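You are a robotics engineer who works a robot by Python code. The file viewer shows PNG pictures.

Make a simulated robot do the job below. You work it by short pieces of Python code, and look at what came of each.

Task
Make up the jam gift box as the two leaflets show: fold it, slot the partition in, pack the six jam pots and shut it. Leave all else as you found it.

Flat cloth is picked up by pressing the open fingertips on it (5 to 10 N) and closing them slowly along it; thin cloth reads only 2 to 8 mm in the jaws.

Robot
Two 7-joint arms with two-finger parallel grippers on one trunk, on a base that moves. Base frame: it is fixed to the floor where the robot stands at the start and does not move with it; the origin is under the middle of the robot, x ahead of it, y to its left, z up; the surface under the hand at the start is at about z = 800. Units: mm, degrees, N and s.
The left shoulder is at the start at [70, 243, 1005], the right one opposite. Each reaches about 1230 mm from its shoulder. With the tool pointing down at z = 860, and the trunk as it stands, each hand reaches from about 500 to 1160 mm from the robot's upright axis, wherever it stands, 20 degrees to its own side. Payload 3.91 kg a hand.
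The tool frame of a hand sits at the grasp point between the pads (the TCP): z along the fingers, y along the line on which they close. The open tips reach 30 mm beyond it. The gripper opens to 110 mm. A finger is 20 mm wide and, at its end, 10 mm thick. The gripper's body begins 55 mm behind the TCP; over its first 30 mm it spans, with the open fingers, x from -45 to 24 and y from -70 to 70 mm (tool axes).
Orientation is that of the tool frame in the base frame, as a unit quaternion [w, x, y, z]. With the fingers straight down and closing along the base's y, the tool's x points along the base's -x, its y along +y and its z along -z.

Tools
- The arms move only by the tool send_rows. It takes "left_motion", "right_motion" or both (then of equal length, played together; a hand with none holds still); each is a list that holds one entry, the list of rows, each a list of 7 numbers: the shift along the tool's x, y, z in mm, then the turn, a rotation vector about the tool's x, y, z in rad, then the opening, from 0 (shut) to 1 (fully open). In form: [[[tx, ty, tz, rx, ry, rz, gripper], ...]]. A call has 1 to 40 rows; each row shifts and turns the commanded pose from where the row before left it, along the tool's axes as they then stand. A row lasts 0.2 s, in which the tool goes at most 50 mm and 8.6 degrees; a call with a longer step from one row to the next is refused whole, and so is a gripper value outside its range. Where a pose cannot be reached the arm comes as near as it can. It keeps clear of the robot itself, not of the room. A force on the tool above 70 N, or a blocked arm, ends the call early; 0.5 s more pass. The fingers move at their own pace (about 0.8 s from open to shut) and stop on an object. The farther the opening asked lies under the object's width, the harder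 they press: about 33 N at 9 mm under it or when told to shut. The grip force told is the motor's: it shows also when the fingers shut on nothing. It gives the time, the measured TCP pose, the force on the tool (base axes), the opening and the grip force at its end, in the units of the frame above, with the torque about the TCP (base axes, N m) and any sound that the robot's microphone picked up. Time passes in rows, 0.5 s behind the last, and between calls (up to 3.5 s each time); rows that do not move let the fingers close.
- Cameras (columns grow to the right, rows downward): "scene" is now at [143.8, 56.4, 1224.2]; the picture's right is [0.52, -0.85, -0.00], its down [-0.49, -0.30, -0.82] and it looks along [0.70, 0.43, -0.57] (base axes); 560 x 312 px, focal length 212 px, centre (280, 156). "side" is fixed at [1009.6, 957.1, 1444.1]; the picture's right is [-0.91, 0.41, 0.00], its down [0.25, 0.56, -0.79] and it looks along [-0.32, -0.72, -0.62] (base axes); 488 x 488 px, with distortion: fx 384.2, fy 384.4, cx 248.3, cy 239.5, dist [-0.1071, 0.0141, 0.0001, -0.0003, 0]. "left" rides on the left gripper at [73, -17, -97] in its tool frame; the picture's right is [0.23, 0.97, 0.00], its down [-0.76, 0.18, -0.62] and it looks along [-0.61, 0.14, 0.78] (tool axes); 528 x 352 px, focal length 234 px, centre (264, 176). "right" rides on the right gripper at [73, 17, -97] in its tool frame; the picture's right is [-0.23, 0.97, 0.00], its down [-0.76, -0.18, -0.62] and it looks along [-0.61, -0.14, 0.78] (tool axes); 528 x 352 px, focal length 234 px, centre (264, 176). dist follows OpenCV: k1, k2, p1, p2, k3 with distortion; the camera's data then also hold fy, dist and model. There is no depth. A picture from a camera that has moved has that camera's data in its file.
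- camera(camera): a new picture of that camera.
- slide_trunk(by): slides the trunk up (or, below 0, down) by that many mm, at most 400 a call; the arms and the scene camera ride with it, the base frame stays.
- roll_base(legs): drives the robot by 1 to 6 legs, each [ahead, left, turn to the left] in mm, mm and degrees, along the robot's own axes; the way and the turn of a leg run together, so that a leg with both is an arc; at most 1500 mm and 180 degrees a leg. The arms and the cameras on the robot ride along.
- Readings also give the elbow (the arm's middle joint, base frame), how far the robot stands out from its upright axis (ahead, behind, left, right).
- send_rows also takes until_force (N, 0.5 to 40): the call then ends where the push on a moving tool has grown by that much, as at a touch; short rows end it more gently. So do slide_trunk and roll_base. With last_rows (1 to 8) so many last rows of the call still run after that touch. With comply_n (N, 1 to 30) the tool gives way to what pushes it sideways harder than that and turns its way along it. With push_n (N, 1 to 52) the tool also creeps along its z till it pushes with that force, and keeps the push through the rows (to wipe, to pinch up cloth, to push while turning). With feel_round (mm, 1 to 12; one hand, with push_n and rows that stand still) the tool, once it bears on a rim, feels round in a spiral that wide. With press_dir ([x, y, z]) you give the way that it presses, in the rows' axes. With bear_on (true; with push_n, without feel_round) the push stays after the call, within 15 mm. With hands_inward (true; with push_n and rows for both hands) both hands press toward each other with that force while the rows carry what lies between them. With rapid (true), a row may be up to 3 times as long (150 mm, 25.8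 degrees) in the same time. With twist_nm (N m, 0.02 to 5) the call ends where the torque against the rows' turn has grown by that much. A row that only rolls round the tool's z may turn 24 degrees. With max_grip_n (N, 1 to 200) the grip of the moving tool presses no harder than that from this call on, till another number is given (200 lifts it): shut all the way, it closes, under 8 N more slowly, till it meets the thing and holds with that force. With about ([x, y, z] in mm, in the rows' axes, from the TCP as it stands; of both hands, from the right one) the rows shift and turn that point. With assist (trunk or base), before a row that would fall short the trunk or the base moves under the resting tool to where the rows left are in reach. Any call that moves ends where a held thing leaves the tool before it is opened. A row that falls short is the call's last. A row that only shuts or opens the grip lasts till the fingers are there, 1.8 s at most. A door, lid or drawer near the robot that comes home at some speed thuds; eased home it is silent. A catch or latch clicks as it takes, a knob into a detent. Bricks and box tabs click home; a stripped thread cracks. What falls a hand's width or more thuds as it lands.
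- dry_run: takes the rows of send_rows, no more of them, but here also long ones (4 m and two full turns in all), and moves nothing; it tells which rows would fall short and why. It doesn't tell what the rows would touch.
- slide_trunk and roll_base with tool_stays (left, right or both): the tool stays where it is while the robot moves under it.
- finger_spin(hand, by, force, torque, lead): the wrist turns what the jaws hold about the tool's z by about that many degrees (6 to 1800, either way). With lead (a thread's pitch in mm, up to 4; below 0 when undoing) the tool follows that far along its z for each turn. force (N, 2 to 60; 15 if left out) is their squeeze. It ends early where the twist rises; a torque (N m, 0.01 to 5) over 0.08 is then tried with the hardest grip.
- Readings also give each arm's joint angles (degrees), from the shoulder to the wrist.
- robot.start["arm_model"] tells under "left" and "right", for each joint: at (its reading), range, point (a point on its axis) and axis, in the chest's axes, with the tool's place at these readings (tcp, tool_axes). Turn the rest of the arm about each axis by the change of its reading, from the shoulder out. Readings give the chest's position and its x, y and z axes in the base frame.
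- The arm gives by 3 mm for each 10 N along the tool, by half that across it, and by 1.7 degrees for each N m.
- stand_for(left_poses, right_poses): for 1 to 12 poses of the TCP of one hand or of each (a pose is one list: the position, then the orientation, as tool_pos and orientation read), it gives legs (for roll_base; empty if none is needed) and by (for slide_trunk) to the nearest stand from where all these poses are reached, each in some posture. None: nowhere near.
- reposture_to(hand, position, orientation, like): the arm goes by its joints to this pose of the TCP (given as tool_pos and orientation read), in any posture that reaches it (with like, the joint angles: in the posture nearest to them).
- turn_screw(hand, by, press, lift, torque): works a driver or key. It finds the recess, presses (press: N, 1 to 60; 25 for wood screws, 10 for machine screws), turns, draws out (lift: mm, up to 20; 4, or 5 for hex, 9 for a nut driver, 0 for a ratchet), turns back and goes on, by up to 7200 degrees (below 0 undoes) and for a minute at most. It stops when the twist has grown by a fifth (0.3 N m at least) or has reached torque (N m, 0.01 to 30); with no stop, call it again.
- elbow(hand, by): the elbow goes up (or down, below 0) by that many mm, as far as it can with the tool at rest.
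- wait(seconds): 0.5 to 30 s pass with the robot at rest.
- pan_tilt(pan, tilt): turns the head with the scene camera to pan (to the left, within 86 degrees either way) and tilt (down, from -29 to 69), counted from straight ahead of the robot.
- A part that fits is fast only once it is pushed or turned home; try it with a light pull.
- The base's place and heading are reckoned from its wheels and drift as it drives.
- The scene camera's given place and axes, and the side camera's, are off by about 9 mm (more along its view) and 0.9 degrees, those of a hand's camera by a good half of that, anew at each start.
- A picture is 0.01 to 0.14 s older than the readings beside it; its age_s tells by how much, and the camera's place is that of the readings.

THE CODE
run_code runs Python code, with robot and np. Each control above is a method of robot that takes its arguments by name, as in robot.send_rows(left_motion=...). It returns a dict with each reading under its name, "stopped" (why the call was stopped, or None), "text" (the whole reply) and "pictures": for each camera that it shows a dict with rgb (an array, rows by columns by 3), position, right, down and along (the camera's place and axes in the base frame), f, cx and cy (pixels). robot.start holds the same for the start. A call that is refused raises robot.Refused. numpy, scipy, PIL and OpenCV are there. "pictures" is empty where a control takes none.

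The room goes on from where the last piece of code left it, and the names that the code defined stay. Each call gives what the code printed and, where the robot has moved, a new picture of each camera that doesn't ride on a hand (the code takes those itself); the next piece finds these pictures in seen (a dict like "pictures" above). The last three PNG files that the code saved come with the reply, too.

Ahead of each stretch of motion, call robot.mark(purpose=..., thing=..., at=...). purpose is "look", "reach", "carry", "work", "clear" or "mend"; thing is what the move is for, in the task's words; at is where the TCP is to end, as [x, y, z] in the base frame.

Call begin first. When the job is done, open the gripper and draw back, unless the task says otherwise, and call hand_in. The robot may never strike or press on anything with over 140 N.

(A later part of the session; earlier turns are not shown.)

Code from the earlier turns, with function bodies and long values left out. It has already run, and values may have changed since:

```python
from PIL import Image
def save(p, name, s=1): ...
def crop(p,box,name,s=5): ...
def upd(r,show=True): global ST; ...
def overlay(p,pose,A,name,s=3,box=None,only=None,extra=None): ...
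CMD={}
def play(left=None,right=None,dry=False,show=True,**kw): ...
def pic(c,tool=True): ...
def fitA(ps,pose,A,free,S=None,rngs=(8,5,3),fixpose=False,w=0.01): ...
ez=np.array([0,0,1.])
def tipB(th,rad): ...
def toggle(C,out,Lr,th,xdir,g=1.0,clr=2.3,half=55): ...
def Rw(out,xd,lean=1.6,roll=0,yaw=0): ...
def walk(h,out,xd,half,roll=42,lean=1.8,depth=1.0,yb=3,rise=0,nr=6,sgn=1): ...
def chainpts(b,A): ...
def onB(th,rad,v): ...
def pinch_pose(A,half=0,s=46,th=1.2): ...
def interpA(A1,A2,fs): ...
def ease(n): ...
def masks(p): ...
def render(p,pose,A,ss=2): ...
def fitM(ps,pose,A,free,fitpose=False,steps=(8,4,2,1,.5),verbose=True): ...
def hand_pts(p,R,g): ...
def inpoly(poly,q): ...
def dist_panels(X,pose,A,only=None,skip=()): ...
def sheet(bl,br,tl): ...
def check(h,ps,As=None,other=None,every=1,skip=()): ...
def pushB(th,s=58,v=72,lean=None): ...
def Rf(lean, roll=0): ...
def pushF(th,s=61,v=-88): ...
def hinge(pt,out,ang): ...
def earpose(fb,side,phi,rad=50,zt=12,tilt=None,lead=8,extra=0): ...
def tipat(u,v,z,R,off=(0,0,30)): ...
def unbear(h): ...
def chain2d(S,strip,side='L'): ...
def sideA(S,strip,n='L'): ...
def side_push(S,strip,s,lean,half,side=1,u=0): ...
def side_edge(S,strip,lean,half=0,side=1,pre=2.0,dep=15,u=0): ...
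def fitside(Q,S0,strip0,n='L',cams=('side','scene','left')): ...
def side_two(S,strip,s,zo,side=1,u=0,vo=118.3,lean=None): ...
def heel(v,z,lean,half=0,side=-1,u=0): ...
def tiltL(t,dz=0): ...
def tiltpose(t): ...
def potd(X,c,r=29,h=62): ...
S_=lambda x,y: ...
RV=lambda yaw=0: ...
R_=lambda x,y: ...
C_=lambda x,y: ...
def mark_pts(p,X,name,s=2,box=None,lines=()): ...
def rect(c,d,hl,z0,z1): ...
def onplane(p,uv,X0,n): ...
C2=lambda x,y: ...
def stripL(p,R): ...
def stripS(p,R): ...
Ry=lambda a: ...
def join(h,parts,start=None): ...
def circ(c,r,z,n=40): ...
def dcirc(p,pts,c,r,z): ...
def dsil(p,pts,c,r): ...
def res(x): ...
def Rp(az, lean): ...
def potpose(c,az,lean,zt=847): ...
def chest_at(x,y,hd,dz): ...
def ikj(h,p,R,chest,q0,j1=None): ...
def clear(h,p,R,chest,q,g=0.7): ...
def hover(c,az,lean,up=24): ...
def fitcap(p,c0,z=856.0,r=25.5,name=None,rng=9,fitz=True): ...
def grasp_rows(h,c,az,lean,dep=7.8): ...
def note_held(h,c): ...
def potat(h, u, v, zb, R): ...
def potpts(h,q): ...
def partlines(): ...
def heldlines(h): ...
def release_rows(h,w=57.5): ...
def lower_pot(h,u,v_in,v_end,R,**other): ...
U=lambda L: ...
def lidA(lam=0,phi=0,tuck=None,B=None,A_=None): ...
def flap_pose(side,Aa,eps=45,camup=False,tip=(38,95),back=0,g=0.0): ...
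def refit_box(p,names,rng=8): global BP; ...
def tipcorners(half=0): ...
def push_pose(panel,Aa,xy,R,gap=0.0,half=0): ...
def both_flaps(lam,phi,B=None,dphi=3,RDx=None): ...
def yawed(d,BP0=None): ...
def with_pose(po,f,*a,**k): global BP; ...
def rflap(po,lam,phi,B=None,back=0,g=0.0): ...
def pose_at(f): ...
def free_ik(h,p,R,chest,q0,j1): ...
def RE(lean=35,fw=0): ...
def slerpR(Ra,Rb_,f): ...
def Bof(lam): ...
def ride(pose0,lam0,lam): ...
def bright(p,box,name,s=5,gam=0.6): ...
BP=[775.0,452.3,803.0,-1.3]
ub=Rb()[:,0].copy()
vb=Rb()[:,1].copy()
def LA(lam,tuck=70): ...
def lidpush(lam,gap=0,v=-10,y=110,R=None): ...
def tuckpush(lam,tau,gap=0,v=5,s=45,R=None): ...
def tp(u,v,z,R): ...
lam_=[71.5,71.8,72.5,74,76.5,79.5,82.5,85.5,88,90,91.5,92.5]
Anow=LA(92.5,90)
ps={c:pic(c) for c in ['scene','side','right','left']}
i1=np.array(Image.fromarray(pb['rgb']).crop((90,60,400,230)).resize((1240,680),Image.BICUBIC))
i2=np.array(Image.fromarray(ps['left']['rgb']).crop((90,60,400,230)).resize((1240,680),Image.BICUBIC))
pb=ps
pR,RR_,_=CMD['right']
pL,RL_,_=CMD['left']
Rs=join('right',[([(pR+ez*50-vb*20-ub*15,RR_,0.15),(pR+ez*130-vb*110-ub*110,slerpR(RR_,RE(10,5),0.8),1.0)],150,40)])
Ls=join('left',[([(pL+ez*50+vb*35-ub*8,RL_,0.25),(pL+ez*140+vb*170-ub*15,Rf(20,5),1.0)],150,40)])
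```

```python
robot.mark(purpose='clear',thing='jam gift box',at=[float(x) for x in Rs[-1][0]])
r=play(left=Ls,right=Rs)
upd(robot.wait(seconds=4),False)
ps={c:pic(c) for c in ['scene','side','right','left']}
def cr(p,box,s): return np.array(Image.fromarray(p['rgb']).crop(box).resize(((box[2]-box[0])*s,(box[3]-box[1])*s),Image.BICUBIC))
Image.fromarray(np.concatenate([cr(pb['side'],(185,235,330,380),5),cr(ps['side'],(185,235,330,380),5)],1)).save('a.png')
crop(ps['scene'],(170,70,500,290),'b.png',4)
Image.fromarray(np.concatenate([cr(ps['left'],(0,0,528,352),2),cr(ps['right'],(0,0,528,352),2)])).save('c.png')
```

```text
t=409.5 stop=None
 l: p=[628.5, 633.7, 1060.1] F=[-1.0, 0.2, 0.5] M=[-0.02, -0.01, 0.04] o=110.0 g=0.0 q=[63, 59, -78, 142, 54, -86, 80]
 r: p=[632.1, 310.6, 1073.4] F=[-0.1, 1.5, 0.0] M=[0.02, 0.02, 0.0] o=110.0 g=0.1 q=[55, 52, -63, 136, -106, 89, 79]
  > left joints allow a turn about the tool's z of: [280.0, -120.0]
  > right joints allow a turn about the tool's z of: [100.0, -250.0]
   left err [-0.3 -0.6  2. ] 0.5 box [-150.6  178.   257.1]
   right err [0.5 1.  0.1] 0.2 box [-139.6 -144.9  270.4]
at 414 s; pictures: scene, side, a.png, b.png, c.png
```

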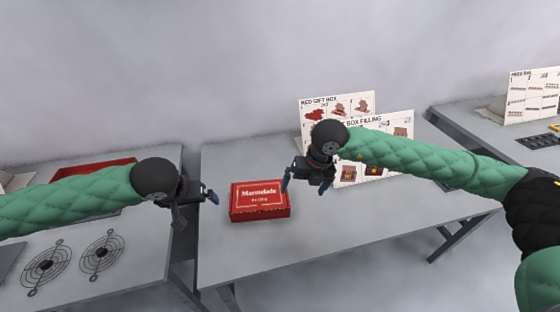

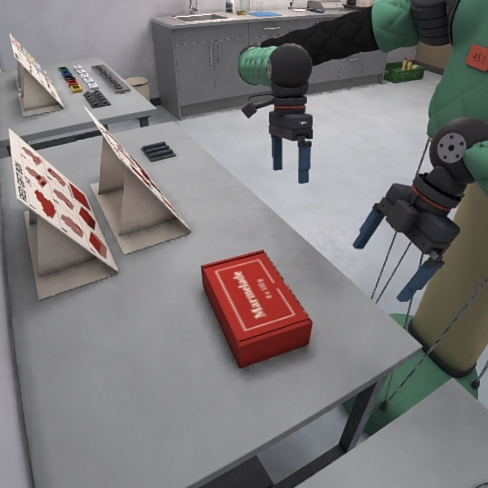

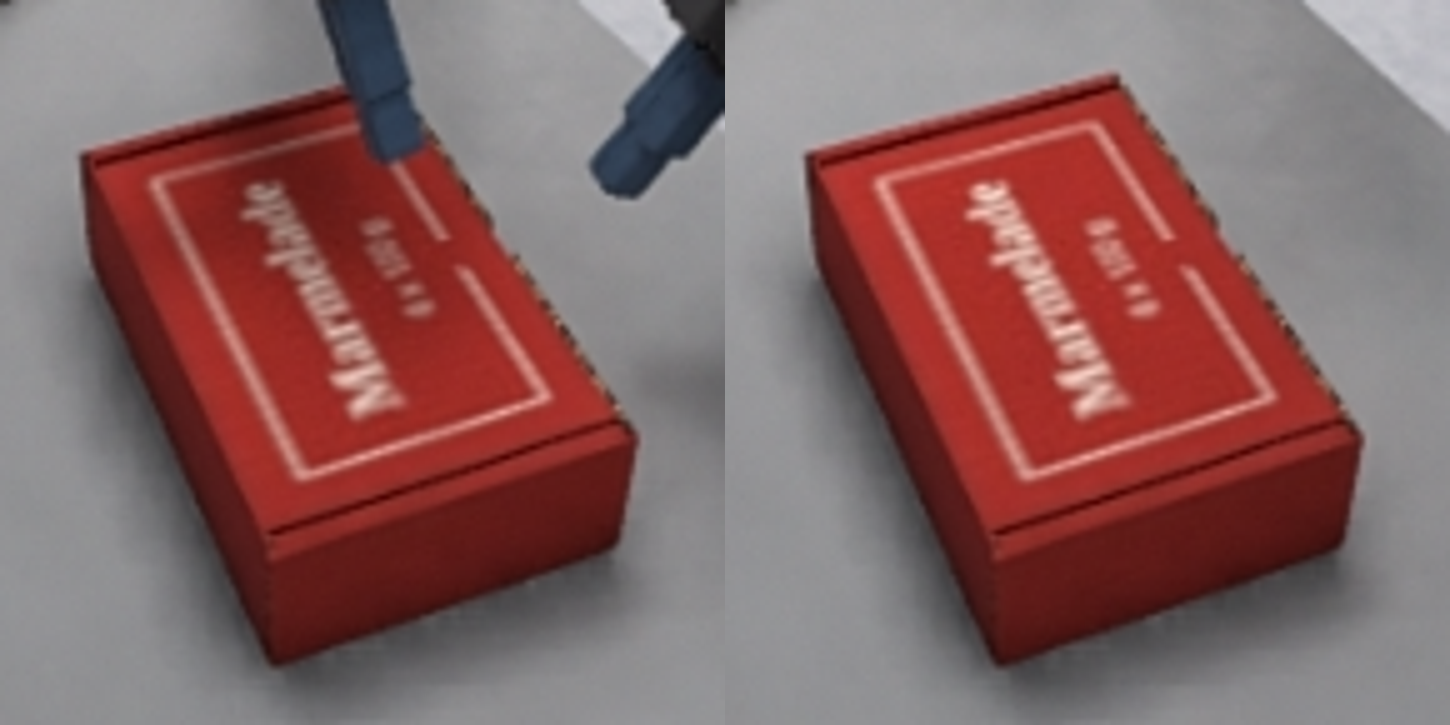

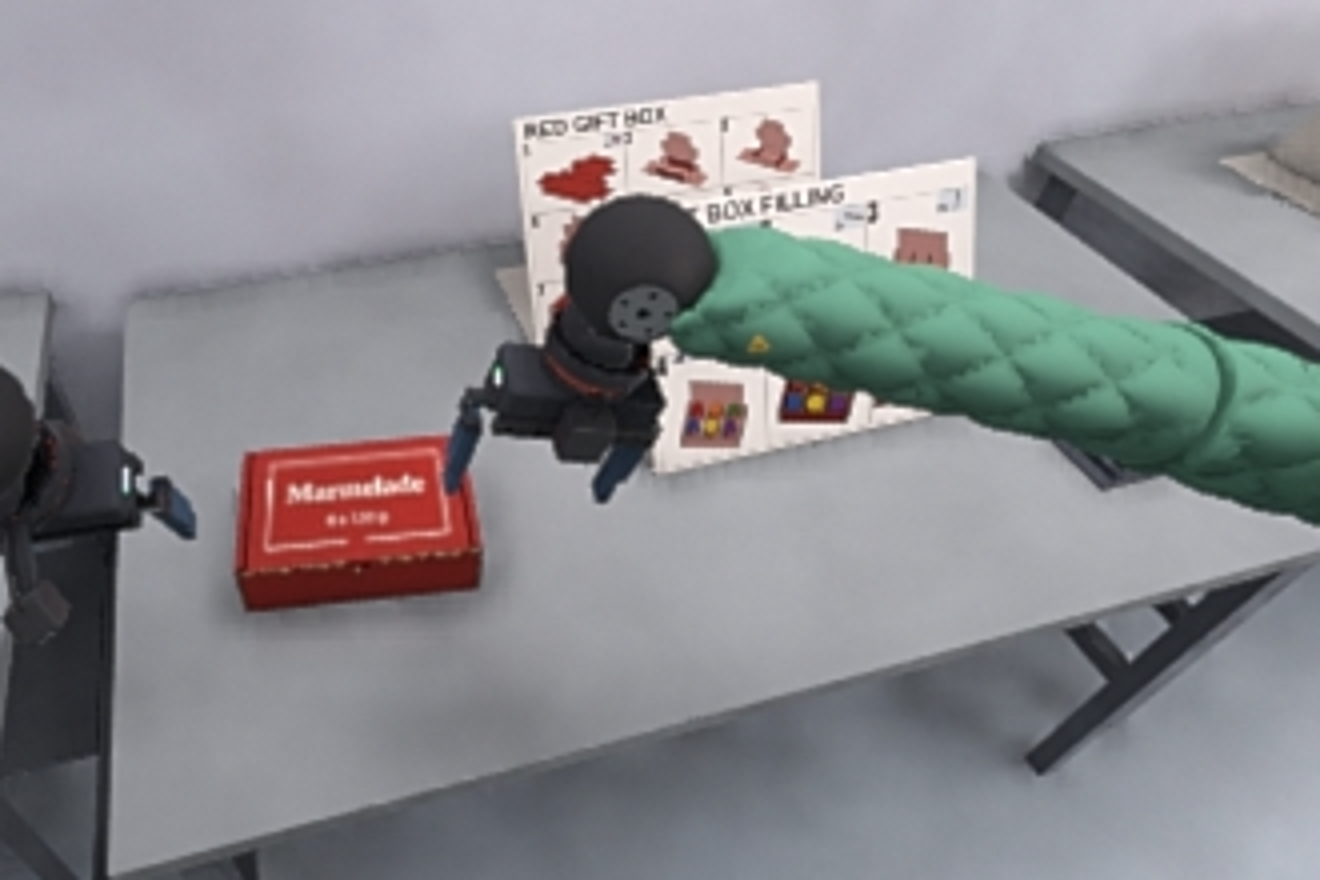

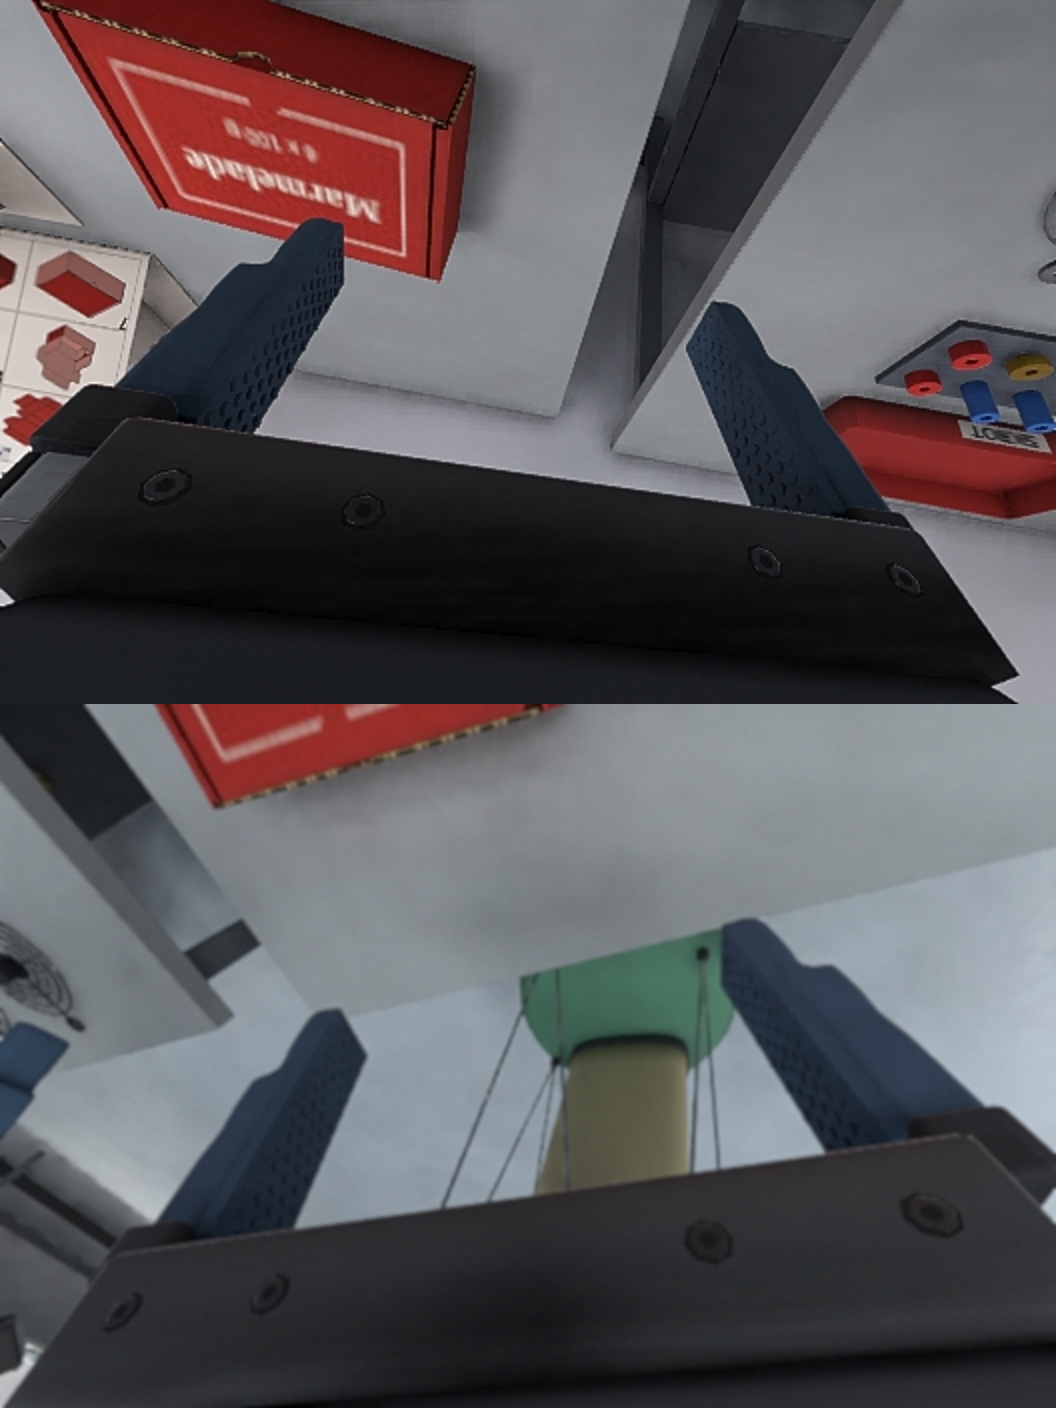

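Request:
hand_in()

```text
Handed in.
```

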